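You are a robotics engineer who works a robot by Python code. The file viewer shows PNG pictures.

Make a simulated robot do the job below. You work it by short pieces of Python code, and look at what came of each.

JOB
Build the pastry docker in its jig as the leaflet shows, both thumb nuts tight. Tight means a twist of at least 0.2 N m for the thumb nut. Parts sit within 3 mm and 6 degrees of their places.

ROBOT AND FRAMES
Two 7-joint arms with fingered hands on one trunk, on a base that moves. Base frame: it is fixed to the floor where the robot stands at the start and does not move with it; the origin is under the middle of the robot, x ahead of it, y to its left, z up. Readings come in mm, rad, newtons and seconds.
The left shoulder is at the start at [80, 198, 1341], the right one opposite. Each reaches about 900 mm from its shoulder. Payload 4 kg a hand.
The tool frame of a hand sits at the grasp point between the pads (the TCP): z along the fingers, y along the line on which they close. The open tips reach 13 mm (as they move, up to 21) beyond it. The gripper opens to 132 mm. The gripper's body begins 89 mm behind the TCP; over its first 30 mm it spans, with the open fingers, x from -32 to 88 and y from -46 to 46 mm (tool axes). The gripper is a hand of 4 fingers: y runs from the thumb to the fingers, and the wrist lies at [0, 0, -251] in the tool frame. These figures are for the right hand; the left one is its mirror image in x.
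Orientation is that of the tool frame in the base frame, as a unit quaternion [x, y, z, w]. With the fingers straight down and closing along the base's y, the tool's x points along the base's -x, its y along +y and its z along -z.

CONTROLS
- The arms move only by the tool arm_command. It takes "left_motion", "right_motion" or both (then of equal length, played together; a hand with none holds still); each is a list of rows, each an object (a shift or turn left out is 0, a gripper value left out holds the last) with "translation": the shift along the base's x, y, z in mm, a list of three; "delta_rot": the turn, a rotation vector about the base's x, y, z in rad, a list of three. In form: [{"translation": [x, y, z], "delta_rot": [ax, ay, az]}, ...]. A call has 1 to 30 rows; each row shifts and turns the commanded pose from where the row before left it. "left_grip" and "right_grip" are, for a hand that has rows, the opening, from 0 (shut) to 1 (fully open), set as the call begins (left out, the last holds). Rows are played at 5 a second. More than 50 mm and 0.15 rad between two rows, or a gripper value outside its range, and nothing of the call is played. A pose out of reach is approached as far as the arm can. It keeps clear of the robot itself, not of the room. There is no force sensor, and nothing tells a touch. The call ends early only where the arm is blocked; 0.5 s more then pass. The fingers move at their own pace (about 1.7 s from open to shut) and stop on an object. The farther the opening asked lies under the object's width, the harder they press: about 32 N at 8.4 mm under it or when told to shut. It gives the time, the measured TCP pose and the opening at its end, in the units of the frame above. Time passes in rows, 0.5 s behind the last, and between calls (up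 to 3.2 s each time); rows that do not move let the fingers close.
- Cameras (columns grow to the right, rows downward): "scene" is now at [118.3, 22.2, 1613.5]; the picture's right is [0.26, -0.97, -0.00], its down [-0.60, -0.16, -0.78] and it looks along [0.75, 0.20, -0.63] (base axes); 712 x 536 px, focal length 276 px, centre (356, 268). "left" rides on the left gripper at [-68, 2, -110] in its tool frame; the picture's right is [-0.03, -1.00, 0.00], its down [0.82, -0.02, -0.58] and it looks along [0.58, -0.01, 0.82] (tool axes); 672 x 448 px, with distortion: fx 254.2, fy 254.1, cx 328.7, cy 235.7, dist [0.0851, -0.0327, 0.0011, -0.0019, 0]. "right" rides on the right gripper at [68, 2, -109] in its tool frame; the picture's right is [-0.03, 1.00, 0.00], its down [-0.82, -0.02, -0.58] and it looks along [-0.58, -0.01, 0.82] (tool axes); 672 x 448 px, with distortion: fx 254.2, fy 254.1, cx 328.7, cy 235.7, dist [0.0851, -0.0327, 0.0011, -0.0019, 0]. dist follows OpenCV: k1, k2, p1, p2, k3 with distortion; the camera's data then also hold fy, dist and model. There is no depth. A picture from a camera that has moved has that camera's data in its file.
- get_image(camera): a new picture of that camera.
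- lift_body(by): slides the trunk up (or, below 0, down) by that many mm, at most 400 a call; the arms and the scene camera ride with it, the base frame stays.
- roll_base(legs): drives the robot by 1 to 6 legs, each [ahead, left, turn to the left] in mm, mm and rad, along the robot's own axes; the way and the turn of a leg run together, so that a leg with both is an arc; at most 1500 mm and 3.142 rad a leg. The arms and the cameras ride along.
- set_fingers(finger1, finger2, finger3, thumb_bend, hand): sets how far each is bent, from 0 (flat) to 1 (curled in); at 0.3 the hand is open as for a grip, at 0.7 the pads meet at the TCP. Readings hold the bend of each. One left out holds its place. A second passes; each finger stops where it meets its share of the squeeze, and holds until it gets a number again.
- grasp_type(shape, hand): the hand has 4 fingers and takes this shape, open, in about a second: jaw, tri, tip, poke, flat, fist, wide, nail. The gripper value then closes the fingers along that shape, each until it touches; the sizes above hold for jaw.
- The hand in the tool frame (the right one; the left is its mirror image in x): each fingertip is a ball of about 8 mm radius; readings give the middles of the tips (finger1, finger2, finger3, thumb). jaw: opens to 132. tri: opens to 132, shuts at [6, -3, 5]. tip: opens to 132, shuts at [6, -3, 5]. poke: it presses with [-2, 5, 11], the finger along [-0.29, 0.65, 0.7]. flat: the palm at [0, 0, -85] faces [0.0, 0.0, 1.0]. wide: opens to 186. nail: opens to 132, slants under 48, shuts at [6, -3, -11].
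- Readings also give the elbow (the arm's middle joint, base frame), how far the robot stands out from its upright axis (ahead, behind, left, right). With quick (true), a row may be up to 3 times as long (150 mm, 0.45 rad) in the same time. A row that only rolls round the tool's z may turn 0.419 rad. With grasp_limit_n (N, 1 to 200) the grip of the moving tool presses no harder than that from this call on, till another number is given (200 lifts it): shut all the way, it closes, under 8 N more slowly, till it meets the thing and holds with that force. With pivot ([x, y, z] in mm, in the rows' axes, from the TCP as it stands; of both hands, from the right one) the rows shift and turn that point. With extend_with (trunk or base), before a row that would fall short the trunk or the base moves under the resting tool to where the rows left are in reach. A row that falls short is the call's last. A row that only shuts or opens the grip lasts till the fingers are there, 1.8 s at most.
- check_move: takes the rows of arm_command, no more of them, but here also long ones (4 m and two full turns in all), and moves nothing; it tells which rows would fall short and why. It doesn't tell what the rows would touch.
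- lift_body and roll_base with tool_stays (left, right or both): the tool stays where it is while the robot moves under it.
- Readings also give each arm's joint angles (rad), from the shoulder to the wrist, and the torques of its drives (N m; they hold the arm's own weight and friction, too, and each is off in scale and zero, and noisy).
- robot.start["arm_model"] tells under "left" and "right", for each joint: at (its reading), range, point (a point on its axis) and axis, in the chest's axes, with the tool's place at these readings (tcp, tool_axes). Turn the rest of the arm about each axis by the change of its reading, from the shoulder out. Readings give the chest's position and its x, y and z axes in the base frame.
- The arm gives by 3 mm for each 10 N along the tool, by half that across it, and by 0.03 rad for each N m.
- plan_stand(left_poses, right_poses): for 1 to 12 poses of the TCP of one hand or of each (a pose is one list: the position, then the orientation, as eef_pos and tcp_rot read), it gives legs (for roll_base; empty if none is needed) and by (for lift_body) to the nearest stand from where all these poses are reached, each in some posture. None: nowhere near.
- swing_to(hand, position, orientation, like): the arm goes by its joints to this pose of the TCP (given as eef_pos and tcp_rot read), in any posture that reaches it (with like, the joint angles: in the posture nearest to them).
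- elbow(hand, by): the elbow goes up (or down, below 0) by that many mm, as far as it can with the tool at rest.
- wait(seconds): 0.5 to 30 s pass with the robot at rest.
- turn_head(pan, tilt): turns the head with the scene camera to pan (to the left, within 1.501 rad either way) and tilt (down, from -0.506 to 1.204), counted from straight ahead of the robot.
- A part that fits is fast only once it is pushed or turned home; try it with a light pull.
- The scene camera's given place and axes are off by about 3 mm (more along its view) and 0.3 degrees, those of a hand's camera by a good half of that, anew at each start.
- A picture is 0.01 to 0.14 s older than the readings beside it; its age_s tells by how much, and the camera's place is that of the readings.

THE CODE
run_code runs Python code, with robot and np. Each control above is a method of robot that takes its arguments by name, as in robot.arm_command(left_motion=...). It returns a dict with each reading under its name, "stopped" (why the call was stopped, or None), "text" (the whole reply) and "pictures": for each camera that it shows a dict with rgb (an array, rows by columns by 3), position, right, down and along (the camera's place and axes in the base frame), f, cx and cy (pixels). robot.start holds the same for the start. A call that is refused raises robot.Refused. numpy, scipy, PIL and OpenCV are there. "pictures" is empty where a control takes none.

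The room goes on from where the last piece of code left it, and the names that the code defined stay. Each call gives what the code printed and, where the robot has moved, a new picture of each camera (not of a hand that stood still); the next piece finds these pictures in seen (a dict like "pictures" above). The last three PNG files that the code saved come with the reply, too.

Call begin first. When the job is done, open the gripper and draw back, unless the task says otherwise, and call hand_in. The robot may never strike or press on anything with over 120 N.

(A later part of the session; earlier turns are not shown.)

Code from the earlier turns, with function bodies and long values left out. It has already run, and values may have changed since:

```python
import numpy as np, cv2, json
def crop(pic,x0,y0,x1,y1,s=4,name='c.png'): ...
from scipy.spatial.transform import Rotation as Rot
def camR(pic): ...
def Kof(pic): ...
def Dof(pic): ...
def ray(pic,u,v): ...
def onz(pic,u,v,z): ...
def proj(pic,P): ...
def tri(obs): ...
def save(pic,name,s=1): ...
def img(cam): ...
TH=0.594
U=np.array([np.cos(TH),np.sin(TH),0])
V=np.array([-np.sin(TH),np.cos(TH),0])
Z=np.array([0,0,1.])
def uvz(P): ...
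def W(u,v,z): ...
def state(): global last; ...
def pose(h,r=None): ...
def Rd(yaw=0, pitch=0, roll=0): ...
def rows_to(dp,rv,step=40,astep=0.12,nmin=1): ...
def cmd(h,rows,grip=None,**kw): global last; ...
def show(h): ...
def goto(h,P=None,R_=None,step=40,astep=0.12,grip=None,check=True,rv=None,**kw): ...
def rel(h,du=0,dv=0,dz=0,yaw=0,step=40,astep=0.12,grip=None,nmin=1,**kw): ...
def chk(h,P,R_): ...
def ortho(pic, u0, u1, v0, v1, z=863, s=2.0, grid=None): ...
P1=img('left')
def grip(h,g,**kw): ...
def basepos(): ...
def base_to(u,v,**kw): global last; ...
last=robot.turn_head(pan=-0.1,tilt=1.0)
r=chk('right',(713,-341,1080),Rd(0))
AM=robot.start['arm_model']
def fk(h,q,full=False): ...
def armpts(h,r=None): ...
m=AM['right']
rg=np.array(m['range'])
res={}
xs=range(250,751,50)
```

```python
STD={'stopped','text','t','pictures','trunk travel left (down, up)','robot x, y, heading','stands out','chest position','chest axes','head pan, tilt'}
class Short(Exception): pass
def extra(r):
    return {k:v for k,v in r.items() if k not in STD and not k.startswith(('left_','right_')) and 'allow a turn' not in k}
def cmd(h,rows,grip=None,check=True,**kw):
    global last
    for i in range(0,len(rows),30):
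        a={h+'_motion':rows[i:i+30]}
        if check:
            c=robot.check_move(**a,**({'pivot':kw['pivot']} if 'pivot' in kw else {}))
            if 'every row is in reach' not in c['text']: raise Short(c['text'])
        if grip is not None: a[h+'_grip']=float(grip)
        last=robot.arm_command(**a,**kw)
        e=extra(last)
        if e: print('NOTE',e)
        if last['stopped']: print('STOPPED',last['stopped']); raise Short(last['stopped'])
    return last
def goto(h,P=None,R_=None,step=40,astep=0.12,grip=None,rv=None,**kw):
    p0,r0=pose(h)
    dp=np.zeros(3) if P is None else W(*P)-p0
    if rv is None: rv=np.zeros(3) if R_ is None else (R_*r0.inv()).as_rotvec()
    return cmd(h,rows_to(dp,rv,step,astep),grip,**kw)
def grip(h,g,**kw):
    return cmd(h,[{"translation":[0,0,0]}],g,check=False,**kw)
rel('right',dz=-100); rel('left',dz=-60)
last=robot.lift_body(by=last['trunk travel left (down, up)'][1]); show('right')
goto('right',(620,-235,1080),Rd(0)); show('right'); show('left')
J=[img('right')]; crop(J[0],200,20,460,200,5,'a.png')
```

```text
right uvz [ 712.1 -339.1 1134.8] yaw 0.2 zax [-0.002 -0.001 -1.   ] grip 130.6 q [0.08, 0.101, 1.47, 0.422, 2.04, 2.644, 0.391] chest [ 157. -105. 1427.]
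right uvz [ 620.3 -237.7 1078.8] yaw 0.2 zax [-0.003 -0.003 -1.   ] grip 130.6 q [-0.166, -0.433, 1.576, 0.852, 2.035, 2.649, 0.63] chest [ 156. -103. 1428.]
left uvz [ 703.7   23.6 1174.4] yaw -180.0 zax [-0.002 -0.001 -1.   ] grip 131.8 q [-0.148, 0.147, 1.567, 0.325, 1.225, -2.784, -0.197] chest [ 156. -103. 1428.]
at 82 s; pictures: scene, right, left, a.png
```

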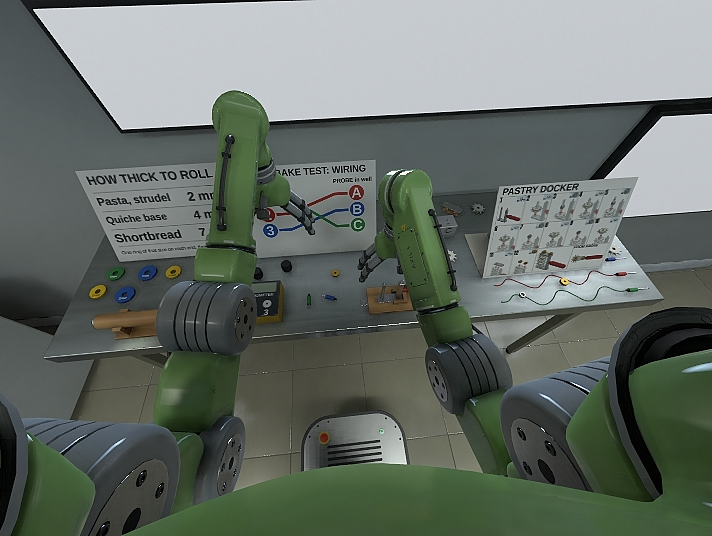

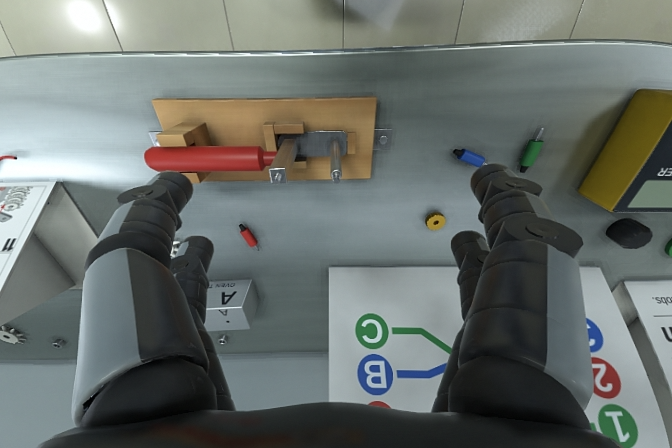

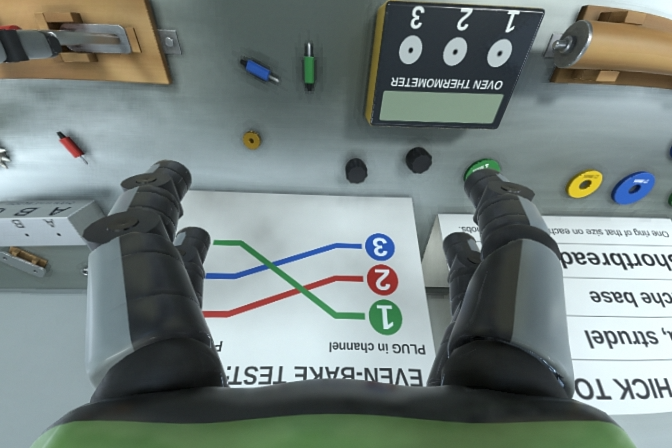

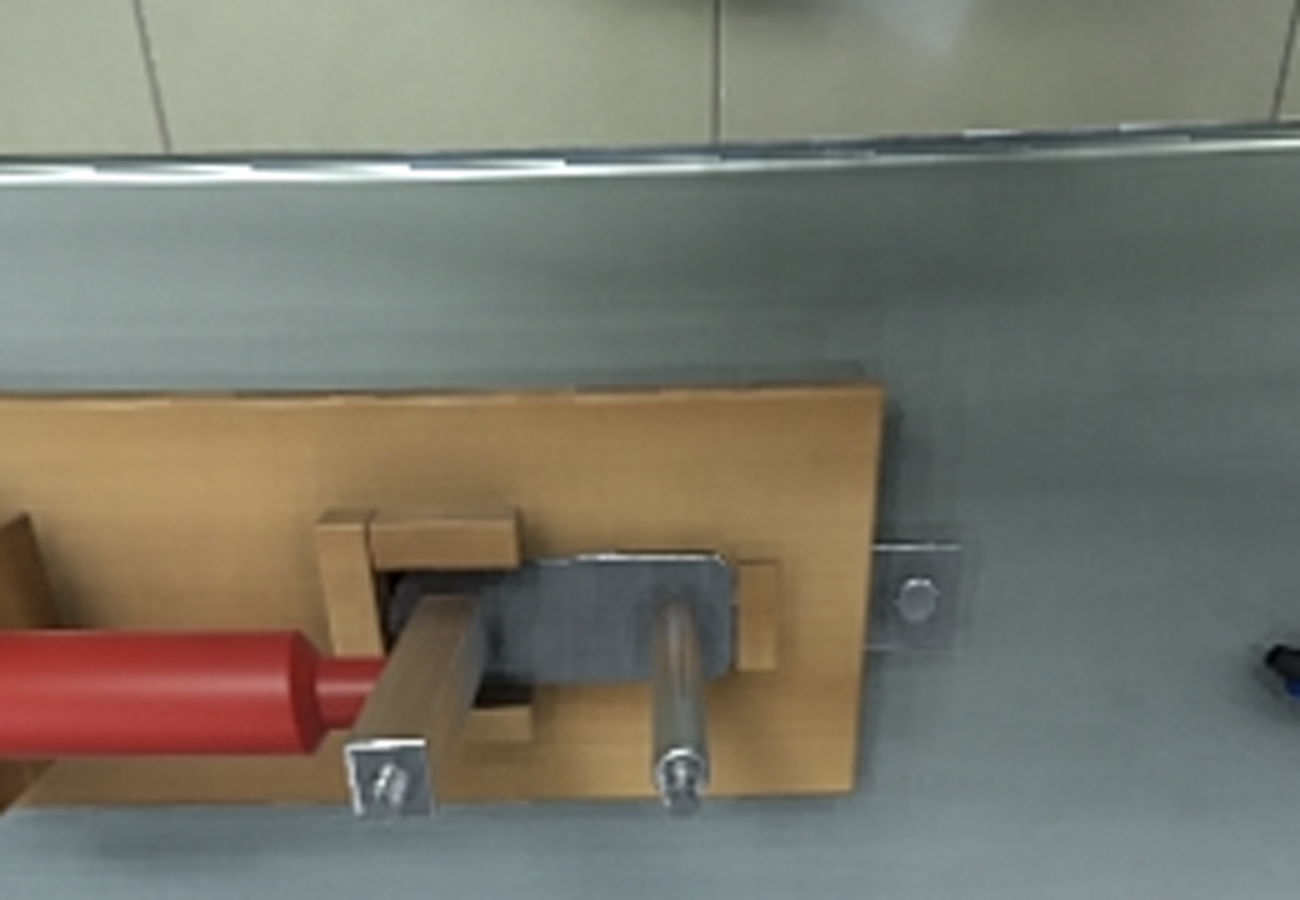

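```python
def snap(h):
    pic=img(h); pic['tcp'],pic['rot']=pose(h); pic['h']=h; return pic
J=[snap('right')]
for P,y in [((600,-235,1040),0),((640,-180,1045),0),((640,-300,1045),0),((620,-235,1040),60),((620,-235,1040),120),((620,-235,1040),170),((620,-235,1040),60),((620,-235,1040),-60),((620,-235,1040),-120),((620,-235,1040),0)]:
    try:
        goto('right',P,Rd(y),astep=0.14); last=robot.wait(seconds=0.5); show('right'); J.append(snap('right'))
    except Short as e: print(e)
save(np.vstack([np.hstack([J[i]['rgb'],J[i+1]['rgb']]) for i in (1,3)]),'a.png')
save(np.vstack([np.hstack([J[i]['rgb'],J[i+1]['rgb']]) for i in (5,8)]),'b.png')
for pic in J:
    Rt=pic['rot'].as_matrix(); print(Rt.T@(pic['position']-pic['tcp']), (Rot.from_matrix(Rt.T@camR(pic))).as_rotvec(degrees=True))
```

```text
right uvz [ 601.1 -233.4 1039.8] yaw -0.4 zax [ 0.005  0.009 -1.   ] grip 130.6 q [-0.18, -0.513, 1.442, 1.035, 2.119, 2.557, 0.733] chest [ 156. -103. 1428.]
right uvz [ 635.5 -177.3 1045.3] yaw 0.2 zax [-0.002 -0.006 -1.   ] grip 130.6 q [-0.302, -0.253, 1.326, 0.887, 2.101, 2.564, 0.836] chest [ 156. -103. 1427.]
right uvz [ 642.  -301.6 1046.8] yaw 0.0 zax [ 0.  0. -1.] grip 130.6 q [0.002, -0.344, 1.407, 0.873, 2.145, 2.515, 0.572] chest [ 156. -105. 1433.]
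right uvz [ 623.2 -236.  1039.8] yaw 60.0 zax [-0.002  0.001 -1.   ] grip 130.6 q [-0.166, -0.454, 1.539, 0.806, 2.215, 2.426, -0.236] chest [ 157. -103. 1429.]
right uvz [ 619.3 -233.3 1039.8] yaw 119.8 zax [-0.006  0.    -1.   ] grip 130.6 q [-0.175, -0.485, 1.632, 0.745, 2.21, 2.428, -1.276] chest [ 156. -104. 1416.]
right uvz [ 620.4 -236.  1039.7] yaw 170.0 zax [ 0.003  0.007 -1.   ] grip 130.6 q [-0.164, -0.499, 1.684, 0.714, 2.218, 2.429, -2.159] chest [ 157. -104. 1407.]
right uvz [ 618.7 -234.  1039.3] yaw 60.2 zax [-0.002 -0.    -1.   ] grip 130.6 q [-0.173, -0.386, 1.377, 1.014, 2.011, 2.681, -0.435] chest [ 156. -105. 1412.]
right uvz [ 620.8 -236.5 1041.7] yaw -60.0 zax [ 0.003 -0.    -1.   ] grip 130.6 q [-0.171, -0.344, 1.246, 1.101, 2.019, 2.667, 1.672] chest [ 156. -104. 1434.]
right uvz [ 618.7 -234.  1037.6] yaw -120.1 zax [ 0.  0. -1.] grip 130.6 q [-0.175, -0.314, 1.173, 1.159, 1.979, 2.714, 2.681] chest [ 156. -104. 1434.]
right uvz [ 619.8 -235.3 1040.8] yaw 0.3 zax [-0.002 -0.001 -1.   ] grip 130.6 q [-0.169, -0.468, 1.539, 0.813, 2.22, 2.414, 0.819] chest [ 156. -104. 1434.]
[  68.661    1.574 -108.794] [-27.566 -28.007  88.439]
[  68.335    1.255 -110.623] [-27.31  -28.222  88.241]
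[  68.49     1.163 -108.688] [-27.394 -28.077  88.315]
[  69.135    1.496 -110.1  ] [-27.346 -28.022  88.221]
[  68.294    1.237 -109.804] [-27.397 -28.077  88.301]
[  69.207    1.729 -109.601] [-27.354 -27.997  88.332]
[  68.321    2.23  -110.607] [-27.566 -28.085  88.321]
[  68.613    1.793 -108.904] [-27.362 -28.195  88.521]
[  70.123    2.233 -109.1  ] [-27.355 -28.182  88.307]
[  69.049    1.687 -109.1  ] [-27.3   -28.271  88.182]
[  67.22     1.091 -110.634] [-27.258 -28.037  88.368]
at 110 s; pictures: scene, right, a.png, b.png
```

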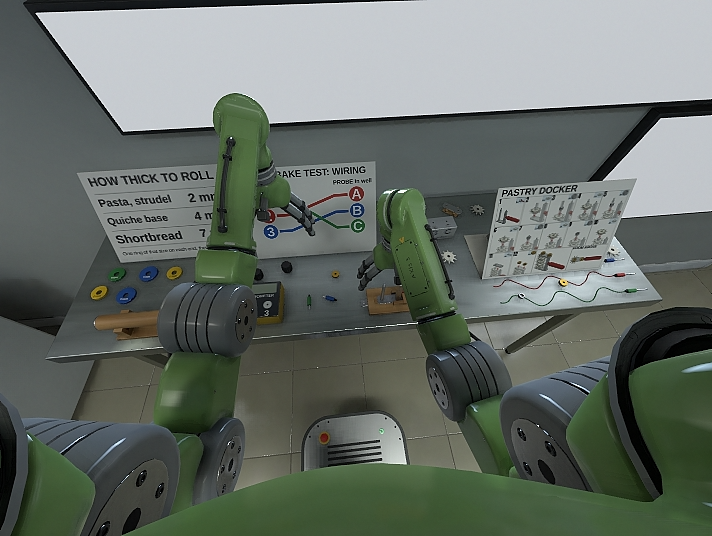

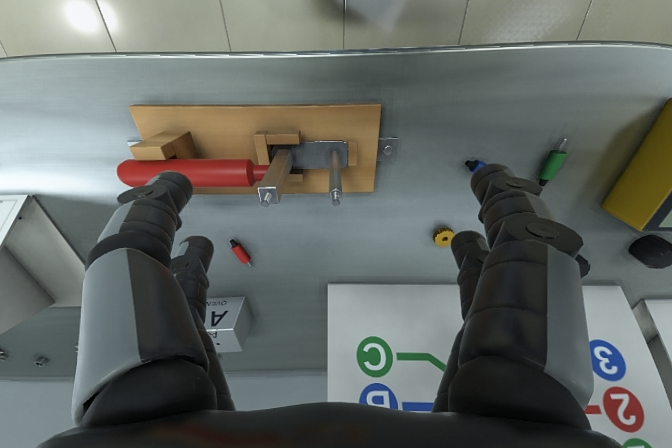

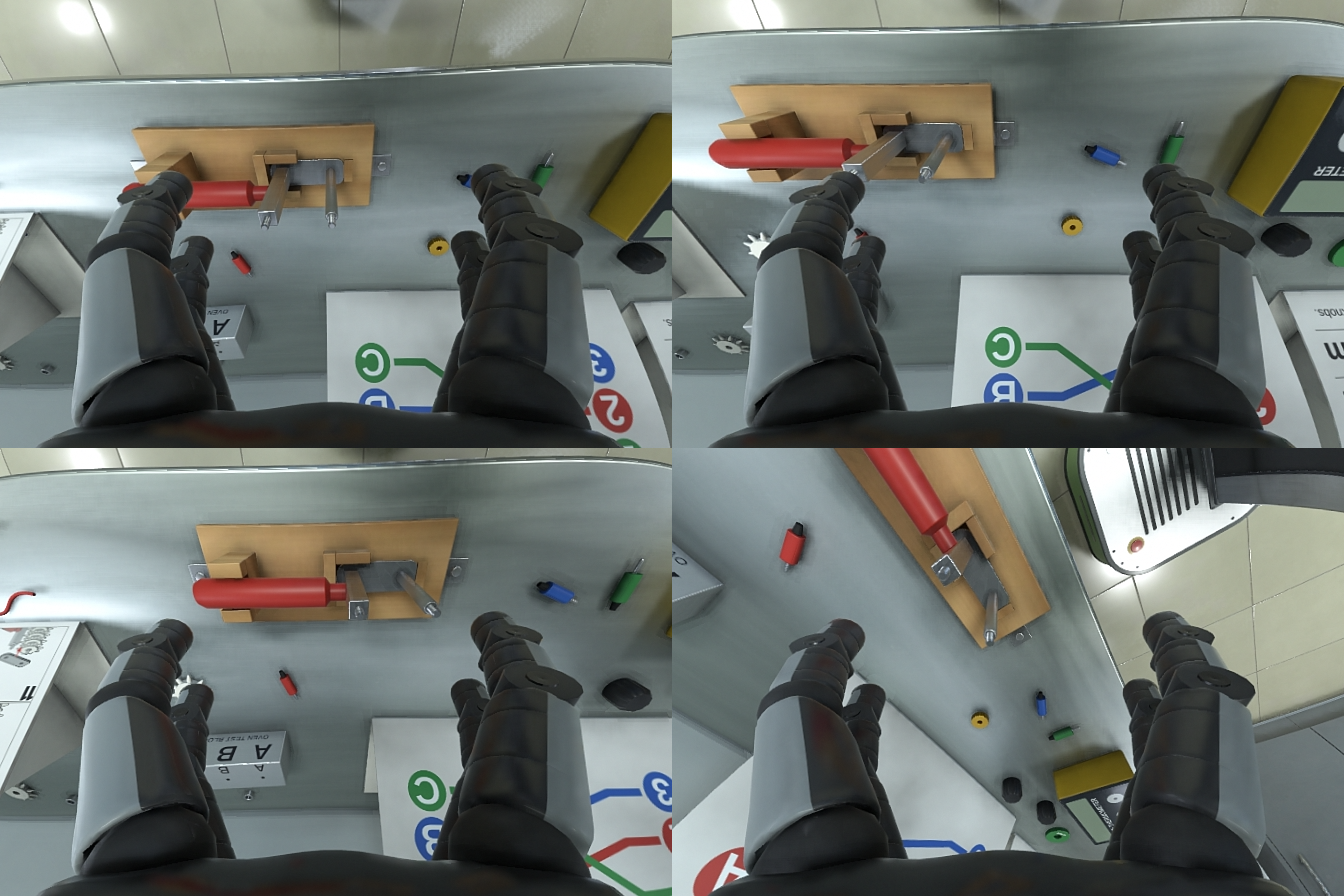

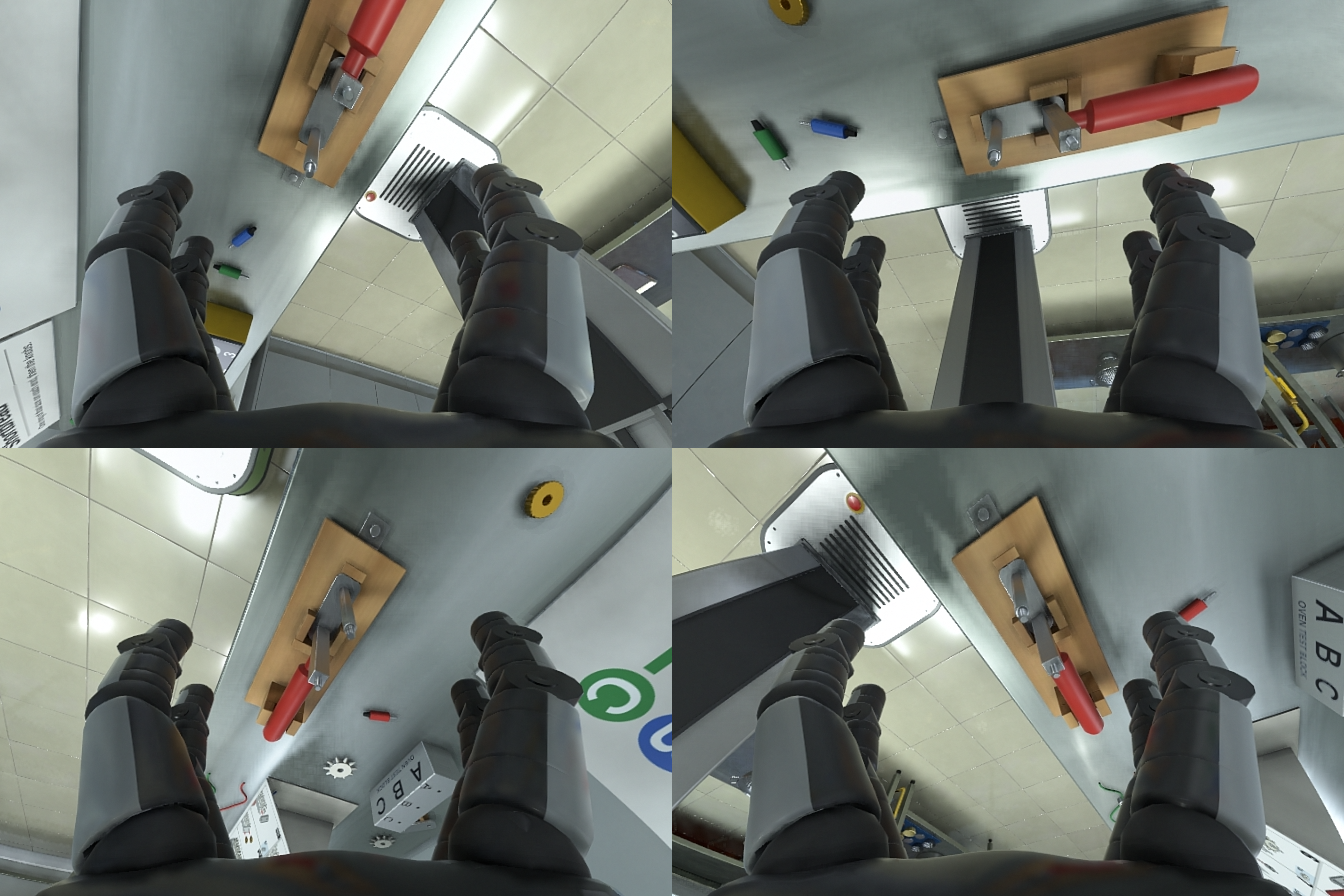

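```python
feat={}
feat['A']=uvz(tri([(J[1],332,221),(J[2],926-672,177),(J[3],436,611-448),(J[4],990-672,640-448),(J[6],996-672,160),(J[8],351,633-448)])[0])
feat['B']=uvz(tri([(J[1],267,224),(J[3],359,612-448),(J[4],944-672,570-448),(J[6],1072-672,143),(J[8],316,686-448)])[0])
feat['c1']=uvz(tri([(J[1],374,124),(J[2],991-672,84),(J[3],459,519-448),(J[4],1050-672,611-448),(J[8],328,519-448)])[0])
feat['c2']=uvz(tri([(J[1],370,205),(J[2],994-672,177),(J[4],982-672,647-448),(J[6],938-672,77),(J[8],405,569-448)])[0])
feat['c3']=uvz(tri([(J[1],132,129),(J[2],731-672,86),(J[3],196,525-448),(J[8],246,701-448)])[0])
feat['s']=uvz(tri([(J[1],382,163),(J[2],1005-672,131),(J[3],457,571-448),(J[4],1021-672,634-448),(J[8],374,528-448)])[0])
feat['n']=uvz(tri([(J[1],438,246),(J[2],1072-672,226),(J[4],980-672,720-448),(J[8],546,500-448)])[0])
for k in feat: print(k,feat[k])
def patch(pic,P,half=12,s=6,cross=True):
    o=ortho(pic,P[0]-half,P[0]+half,P[1]-half,P[1]+half,P[2],s)
    if cross:
        c=int(half*s)
        for a,b in(((c,0),(c,8)),((c,2*c-8),(c,2*c)),((0,c),(8,c)),((2*c-8,c),(2*c,c))): cv2.line(o,a,b,(255,0,0),1)
        cv2.circle(o,(c,c),1,(255,0,0),-1)
    return o
save(np.vstack([np.hstack([patch(pic,feat[k],11,6) for pic in J]) for k in feat]),'a.png')
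```

```text
A [ 634.58  -231.904  987.872]
B [ 634.117 -282.38   988.705]
c1 [ 591.769 -187.097  884.134]
c2 [ 679.57  -188.017  880.066]
c3 [ 591.694 -420.39   880.875]
s [ 633.293 -174.389  875.366]
n [748.885 -90.48  878.157]
at 110 s; pictures: a.png
```

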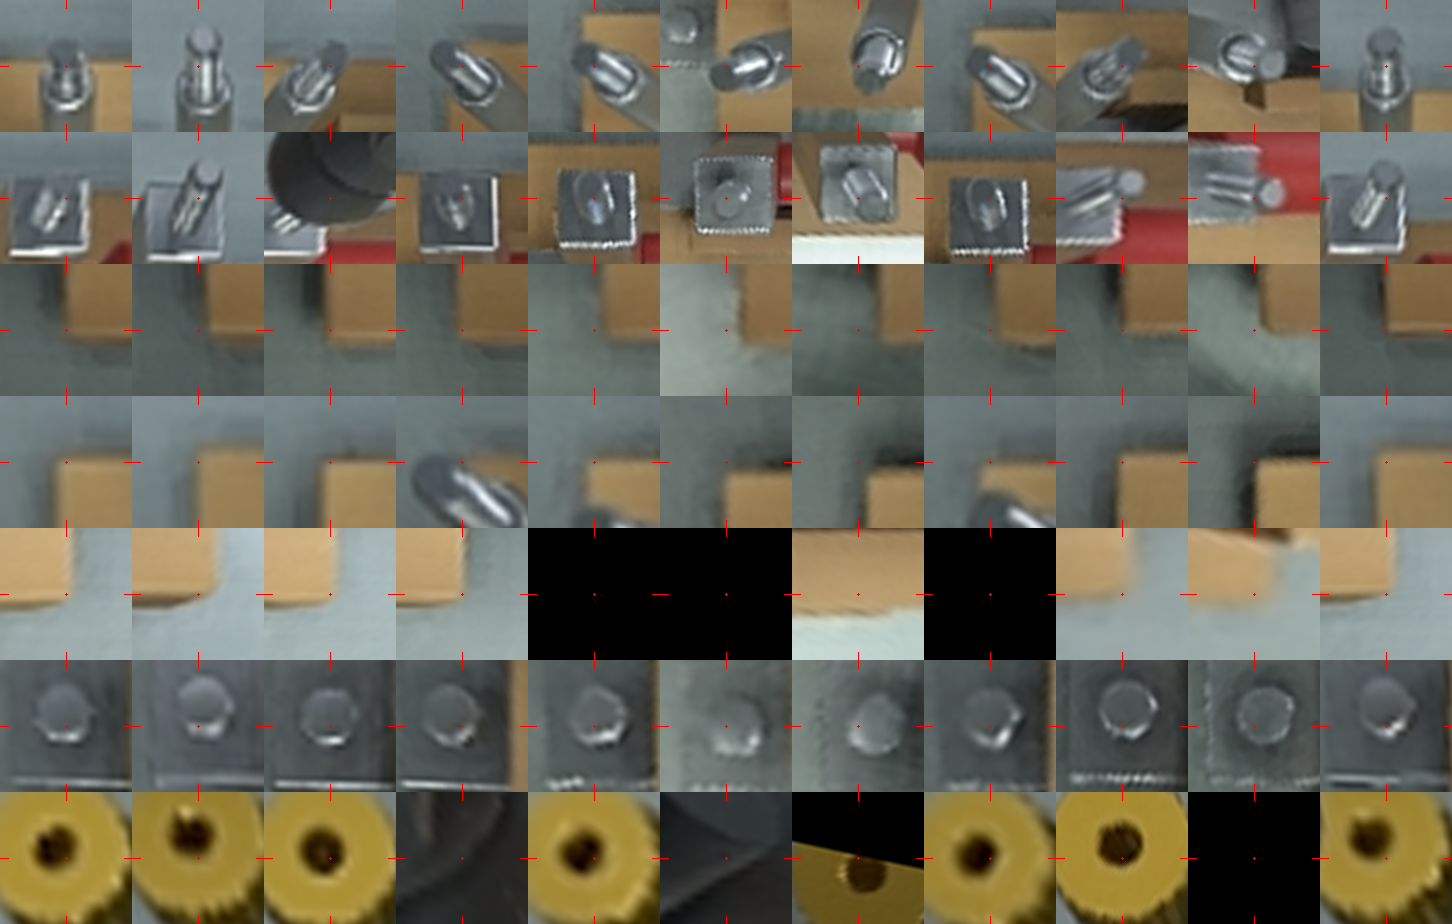

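```python
from scipy.optimize import least_squares
rd={'A':[(66,53),(203,41),(333,54),(446,54),(586,58),(724,76),(872,80),(984,59),(1131,51),(1270,63),(1385,43)],
'B':[None,(205,173),None,(455,195),(590,187),(735,195),(873,205),(984,192),(1130,182),(1270,191),(1384,175)],
'c1':[(68,340),(208,338),(329,340),(459,339),(606,338),(741,346),(877,345),(999,341),(1124,331),(1265,332),(1388,330)],
'c2':[(56,455),(197,447),(323,459),None,(587,458),(726,471),(868,470),(980,461),(1119,455),(1256,459),(1377,451)],
'c3':[(71,604),(216,595),(334,603),(465,602),None,None,None,None,(1135,597),(1273,603),(1393,594)],
's':[(64,710),(206,703),(329,714),(451,711),(599,712),(735,727),(874,723),(994,713),(1127,709),(1265,716),(1386,705)],
'n':[(55,846),(191,835),(322,851),None,(581,851),None,None,(977,854),(1121,844),None,(1371,839)]}
obs=[];names=list(feat)
for r_,k in enumerate(names):
    for i,q in enumerate(rd[k]):
        if q is None: continue
        P=feat[k]+np.array([-(q[1]-132*r_-66)/6,-(q[0]-132*i-66)/6,0])
        obs.append((i,r_,proj(J[i],W(*P))))
def orth(M):
    u_,_,vt=np.linalg.svd(M);return u_@vt
def adj(pic,dm,dv=np.zeros(6)):
    # dm: mount error in camera axes (mm, deg); dv: view error in world axes
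    Rc=orth(camR(pic));q=dict(pic)
    q['position']=pic['position']+Rc@dm[:3]+dv[:3]
    R2=Rot.from_rotvec(dv[3:],degrees=True).as_matrix()@Rc@Rot.from_rotvec(dm[3:],degrees=True).as_matrix()
    q['right'],q['down'],q['along']=R2.T;return q
def f(x):
    dm=x[:6];X=x[6:6+3*len(names)].reshape(-1,3);dv=x[6+3*len(names):].reshape(-1,6)
    ps=[adj(J[i],dm,dv[i]) for i in range(len(J))]
    r=[(proj(ps[i],W(*X[k]))-uv)/0.5 for i,k,uv in obs]
    return np.concatenate(r+[dm/np.array([2,2,2.5,.2,.2,.2]),(dv/np.array([.7,.7,.7,.12,.12,.12])).ravel()])
x0=np.concatenate([np.zeros(6),np.array([feat[k] for k in names]).ravel(),np.zeros(6*len(J))])
s=least_squares(f,x0,loss='soft_l1',f_scale=2)
print('mount',s.x[:6]);X=s.x[6:6+3*len(names)].reshape(-1,3)
for k,x in zip(names,X):print(k,x)
print(s.x[6+3*len(names):].reshape(-1,6))
print('rms px',np.sqrt(np.mean((s.fun[:2*len(obs)]*.5)**2)))
cov=np.linalg.inv(s.jac.T@s.jac);print(np.sqrt(np.diag(cov))[:12])
```

```text
mount [-0.94  -0.184 -0.018  0.007 -0.034  0.002]
A [ 634.973 -232.822  992.101]
B [ 635.259 -282.657  991.202]
c1 [ 590.459 -188.518  882.985]
c2 [ 679.41  -188.198  882.415]
c3 [ 590.237 -421.989  882.149]
s [ 635.131 -176.066  877.6  ]
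n [746.925 -92.743 883.763]
[[ 0.134  0.198 -0.089 -0.04  -0.044  0.049]
 [-0.64   0.387 -0.398  0.047  0.087 -0.001]
 [ 0.405 -0.275  0.238  0.008 -0.061 -0.02 ]
 [ 0.559  0.202 -0.135 -0.117 -0.047  0.002]
 [-0.301 -0.385  0.256  0.039  0.113  0.003]
 [-0.553  0.367 -0.35   0.037 -0.057 -0.124]
 [ 0.234  0.896 -0.232  0.05   0.003  0.048]
 [ 0.032 -0.298  0.705  0.007  0.053  0.033]
 [ 0.299 -0.274  0.137  0.003 -0.027  0.026]
 [ 0.35  -0.191 -0.087  0.001 -0.053  0.   ]
 [-0.594 -0.519  0.009 -0.03   0.026 -0.035]]
rms px 0.327176679618112
[0.403 1.404 1.947 0.113 0.123 0.159 0.323 0.315 2.643 0.372 0.51  2.662]
at 110 s; pictures: none, as the robot has not moved
```

```python
DM={'right':s.x[:6].copy(),'left':np.zeros(6)}
JIG={k:x.copy() for k,x in zip(names,X)}
def snap(h):
    pic=adj(img(h),DM[h]); pic['tcp'],pic['rot']=pose(h); pic['h']=h; pic['tips']=np.array(last[h+'_fingertips']); return pic
# nominal camera in the tool frame (mean of readings)
CT={}
CT['right']=(np.mean([p_['rot'].as_matrix().T@(adj(p_,DM['right'])['position']-p_['tcp']) for p_ in J],0),orth(np.mean([p_['rot'].as_matrix().T@camR(adj(p_,DM['right'])) for p_ in J],0)))
print(CT)
def toolpic(pic):
    q=dict(pic);t,Rc=CT[pic['h']];q['position']=t;q['right'],q['down'],q['along']=Rc.T;return q
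class Canvas:
    def __init__(s,pic,x0,y0,x1,y1,k=5,gain=1.0):
        s.pic=pic;s.o=np.array([x0,y0]);s.k=k
        c=pic['rgb'][y0:y1,x0:x1]
        if gain!=1: c=(255*(c/255.)**(1/gain)).astype(np.uint8)
        s.im=cv2.resize(c,None,fx=k,fy=k,interpolation=cv2.INTER_CUBIC)
    def px(s,uv): return (np.array(uv)-s.o+0.5)*s.k-0.5
    def inv(s,x,y): return (np.array([x,y])+0.5)/s.k-0.5+s.o
    def pts(s,P,col=(255,0,0),pic=None,r=1):
        for q in np.atleast_2d(s.px(proj(pic or s.pic,P))): cv2.circle(s.im,(int(round(q[0])),int(round(q[1]))),r,col,-1)
    def circ(s,C,r,col=(255,0,0),pic=None,n=36,ax=None):
        a=np.linspace(0,2*np.pi,n,endpoint=False)
        if ax is None: e1,e2=np.array([1.,0,0]),np.array([0,1.,0])
        else:
            ax=ax/np.linalg.norm(ax);e1=np.cross(ax,[0.3,0.5,0.1]);e1/=np.linalg.norm(e1);e2=np.cross(ax,e1)
        s.pts(np.array(C)+r*(np.outer(np.cos(a),e1)+np.outer(np.sin(a),e2)),col,pic)
    def save(s,n): save(s.im,n)
goto('right',(660,-300,1060),Rd(0))
base_to(200,-200)
grip('right',0.45)
goto('right',(783,-490,1020),Rd(0));show('right');show('left')
P=snap('right');T=toolpic(P);print(P['tips'])
c=Canvas(P,200,110,470,290,5,1.6)
for t in P['tips']: c.circ(t,8,pic=T,ax=t-T['position'])
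c.save('a.png')
save(ortho(P,730,840,-550,-440,880,8,grid=10),'b.png')
```

```text
{'right': (array([  68.862,    0.654, -109.54 ]), array([[-0.027, -0.816, -0.578],
       [ 1.   , -0.021, -0.016],
       [ 0.   , -0.578,  0.816]]))}
base [ 204.763 -200.314    0.595]
right uvz [ 782.2 -490.5 1020.1] yaw -0.1 zax [ 0.001  0.004 -1.   ] grip 58.5 q [0.182, 0.171, 1.08, 0.531, 2.349, 2.227, 0.597] chest [ 206. -203. 1429.]
left uvz [ 753.1  -75.4 1174.3] yaw -180.0 zax [-0.002  0.001 -1.   ] grip 131.8 q [-0.15, 0.138, 1.573, 0.332, 1.223, -2.782, -0.197] chest [ 206. -203. 1429.]
[[ 17.9  37.7   5. ]
 [-18.2  36.5   4.5]
 [-18.1 -37.3   5.3]
 [ 18.7 -37.1   5.3]]
at 117 s; pictures: scene, right, left, a.png, b.png
```

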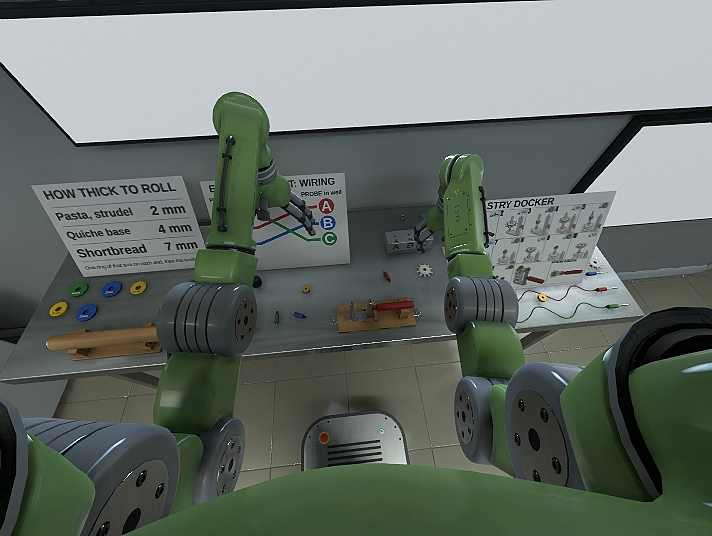

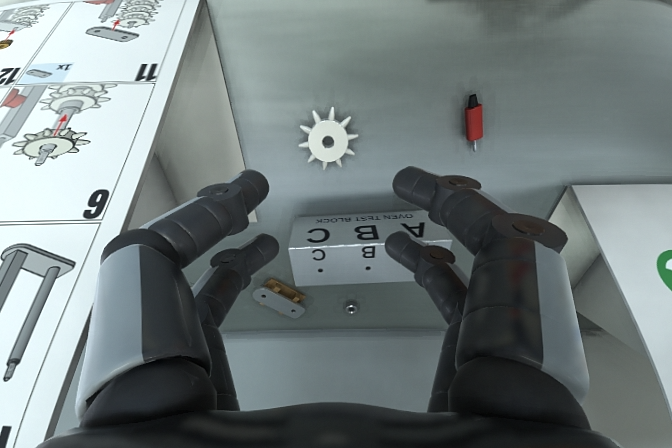

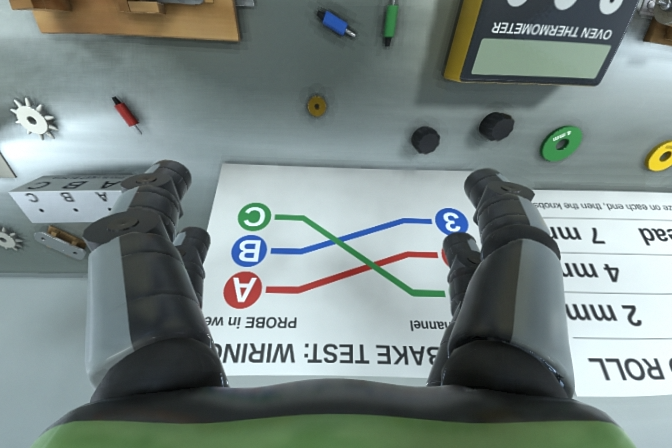

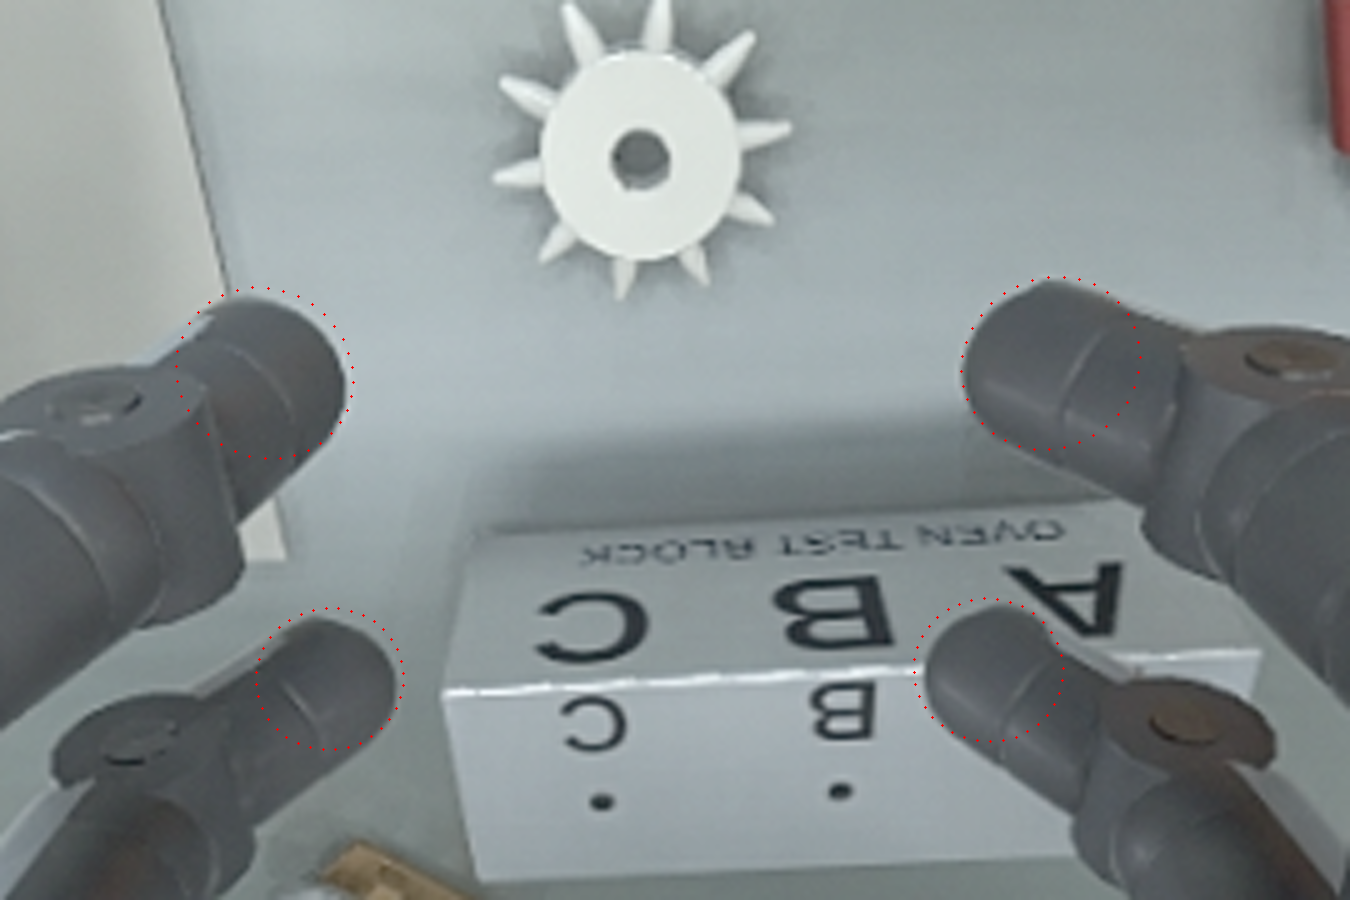

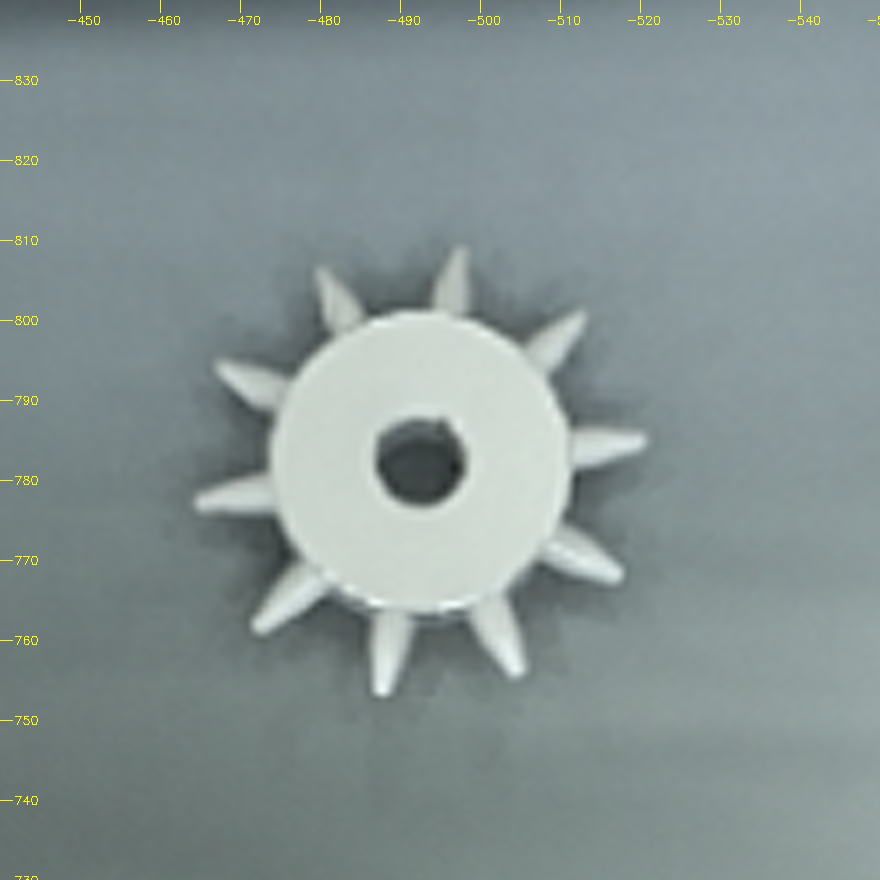

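```python
PA=P
print('block top front C',uvz(tri([(P,*c.inv(444,692)),(P1,318,166)])[0]))
print('block top front A',uvz(tri([(P,*c.inv(1258,652)),(P1,418,166)])[0]))
print('block foot',uvz(onz(P,*c.inv(475,530),872)))
print('leaflet foot rear',uvz(onz(P,*c.inv(286,560),874)), 'front',uvz(onz(P,205,2,874)))
# leaflet left edge: intersect with board plane
a=np.array([683,872.]);b=np.array([826,1143.]);n=np.array([b[1]-a[1],-(b[0]-a[0])]);N=W(n[0],0,n[1])
for q in [(190,60),(150,160),(100,290)]:
    o,d=ray(P,*q);t=((W(a[0],0,a[1])-o)@N)/(d@N);print(uvz(o+t*d))
goto('right',(775,-480,1020),Rd(-46.1));show('right')
P=snap('right');PB=P
save(ortho(P,730,840,-550,-440,880,8,grid=10),'b.png')
crop(img('scene'),370,130,530,330,5,'a.png')
```

```text
block top front C [ 863.395 -532.738  937.918]
block top front A [ 859.585 -379.472  935.834]
block foot [ 867.087 -533.8    872.   ]
leaflet foot rear [ 873.072 -578.538  874.   ] front [ 685.97 -578.32  874.  ]
[ 718.358 -572.901  939.007]
[ 754.841 -574.639 1008.146]
[ 783.6   -573.765 1062.648]
right uvz [ 775.8 -479.8 1020.5] yaw -46.1 zax [ 0.  0. -1.] grip 58.5 q [0.161, 0.152, 0.986, 0.707, 2.278, 2.335, 1.351] chest [ 206. -203. 1429.]
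at 119 s; pictures: scene, right, b.png, a.png
```

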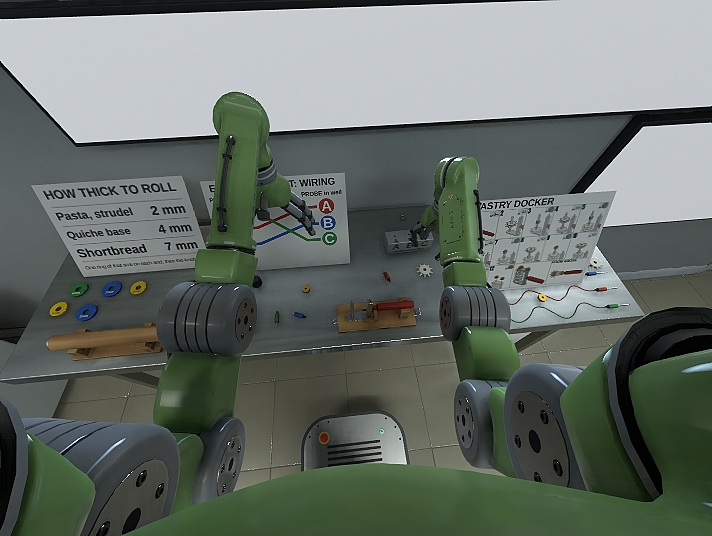

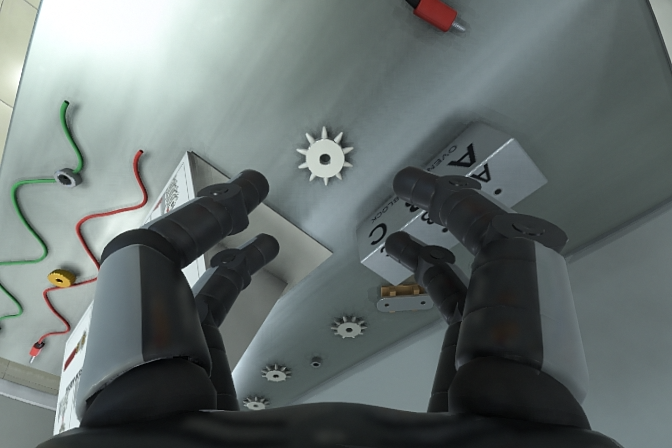

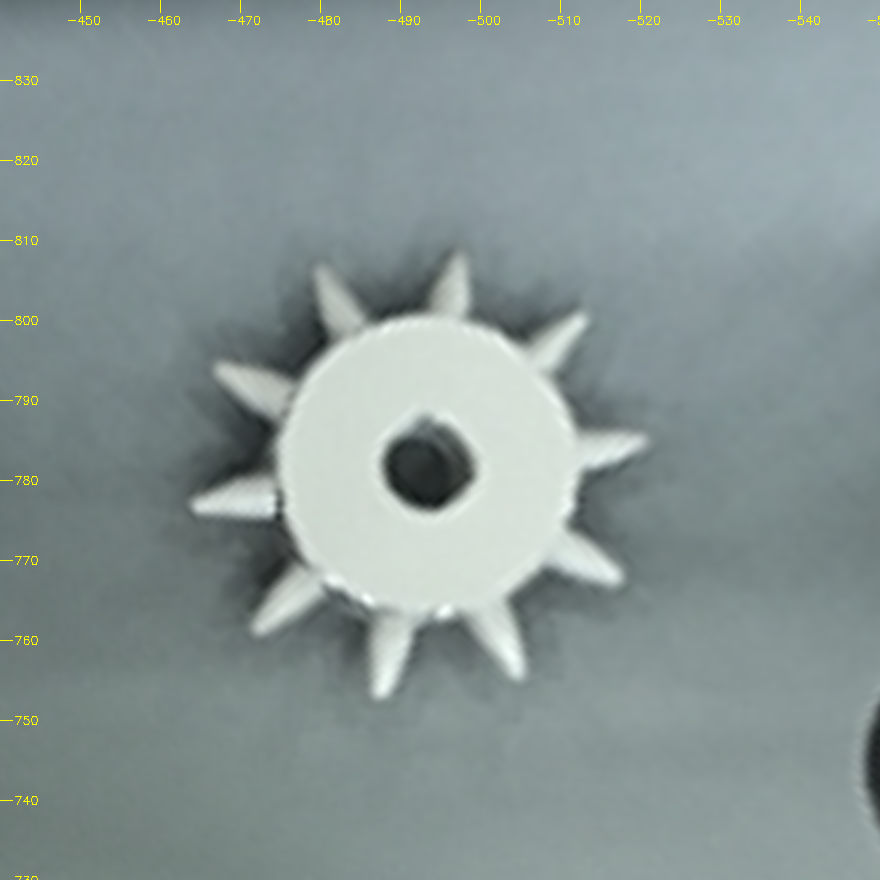

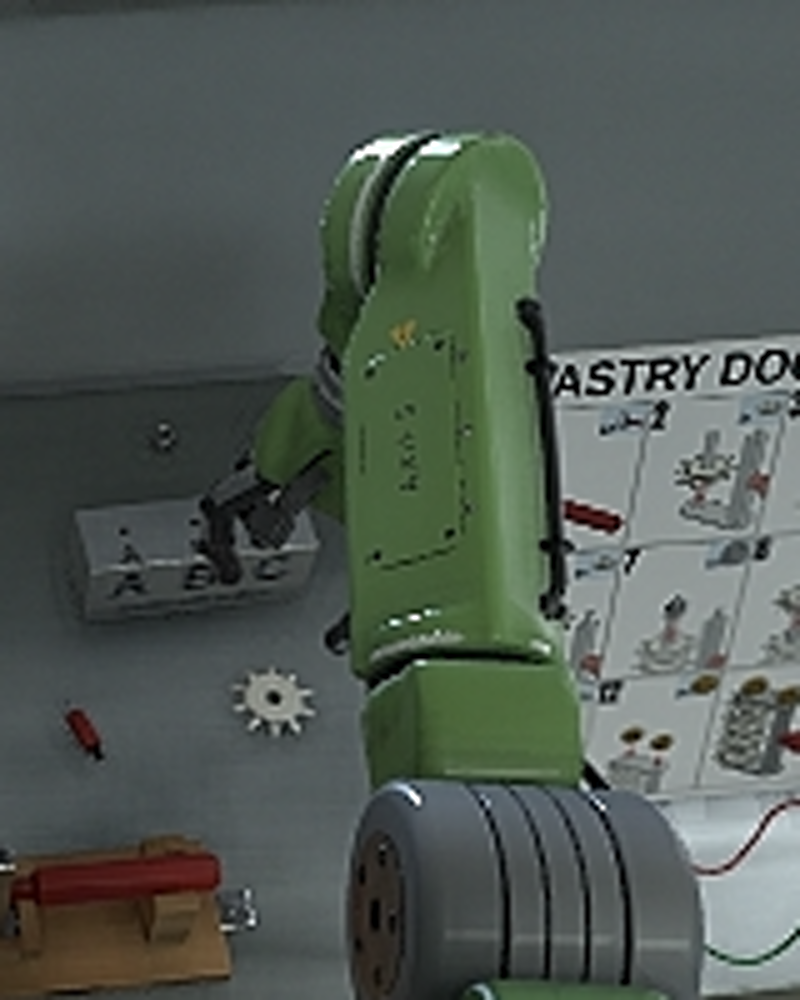

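```python
from scipy.ndimage import map_coordinates, gaussian_filter
def gray(pic):
    return pic['rgb'].astype(float).mean(2)
def fitcirc(pic,C,r,sign,w=2.0,a0=0,a1=360,fixr=False,it=3,chan=None,frame='uvz'):
    # circle in a level plane (uvz) ; sign=+1: brighter outside, -1: darker outside, 0: either
    g=gaussian_filter(gray(pic) if chan is None else chan,0.5);C=np.array(C,float)
    a=np.radians(np.linspace(a0,a1,72,endpoint=False));t=np.linspace(-w,w,41)
    for _ in range(it):
        D=np.c_[np.cos(a),np.sin(a),0*a]
        Pq=C+D[:,None,:]*(r+t)[None,:,None]
        Pw=Pq.reshape(-1,3)
        if frame=='uvz': Pw=Pw@np.array([U,V,Z])
        uv=proj(pic,Pw);I=map_coordinates(g,[uv[:,1],uv[:,0]],order=3,mode='nearest').reshape(len(a),-1)
        G=np.gradient(I,axis=1);G=np.abs(G) if sign==0 else sign*G
        k=G[:,2:-2].argmax(1)+2;wt=np.clip(G[np.arange(len(a)),k],0,None);wt=np.minimum(wt/(np.median(wt)+1e-6),1)
        E=C[:2]+D[:,:2]*(r+t[k])[:,None]
        fn=lambda x:wt*(np.linalg.norm(E-x[:2],axis=1)-(r if fixr else x[2]))
        s_=least_squares(fn,[C[0],C[1],r],loss='cauchy',f_scale=0.2)
        C[:2]=s_.x[:2];r=r if fixr else s_.x[2]
    return C,round(r,2),round(float(np.median(np.abs(s_.fun))),2)
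for pic in (PA,PB):
    print(fitcirc(pic,(782,-493,884.5),19,-1),fitcirc(pic,(782,-493,884.5),5.5,1))
goto('right',(781,-492.5,920),Rd(-46.1),step=15,grip=0.42);show('right');print(armpts('right')[[3,5]])
P=snap('right');PC=P
print(fitcirc(P,(781,-492.5,884.5),19,-1),fitcirc(P,(781,-492.5,884.5),5.5,1))
o=ortho(P,730,840,-550,-440,880,8,grid=10);save(o,'b.png')
```

```text
(array([ 780.984, -492.506,  884.5  ]), np.float64(18.51), 0.09) (array([ 781.029, -492.565,  884.5  ]), np.float64(5.46), 0.06)
(array([ 780.701, -492.309,  884.5  ]), np.float64(18.56), 0.1) (array([ 780.782, -492.333,  884.5  ]), np.float64(5.35), 0.1)
right uvz [ 780.2 -491.2  920. ] yaw -46.0 zax [-0.     0.003 -1.   ] grip 55.2 q [0.185, 0.257, 0.67, 0.684, 2.499, 1.965, 1.543] chest [ 207. -202. 1430.]
[[ 477.356 -436.082 1195.906]
 [ 778.448 -492.618 1172.135]]
(array([ 779.524, -491.385,  884.5  ]), np.float64(20.52), 0.77) (array([ 781.641, -491.523,  884.5  ]), np.float64(5.59), 0.22)
at 121 s; pictures: scene, right, b.png
```

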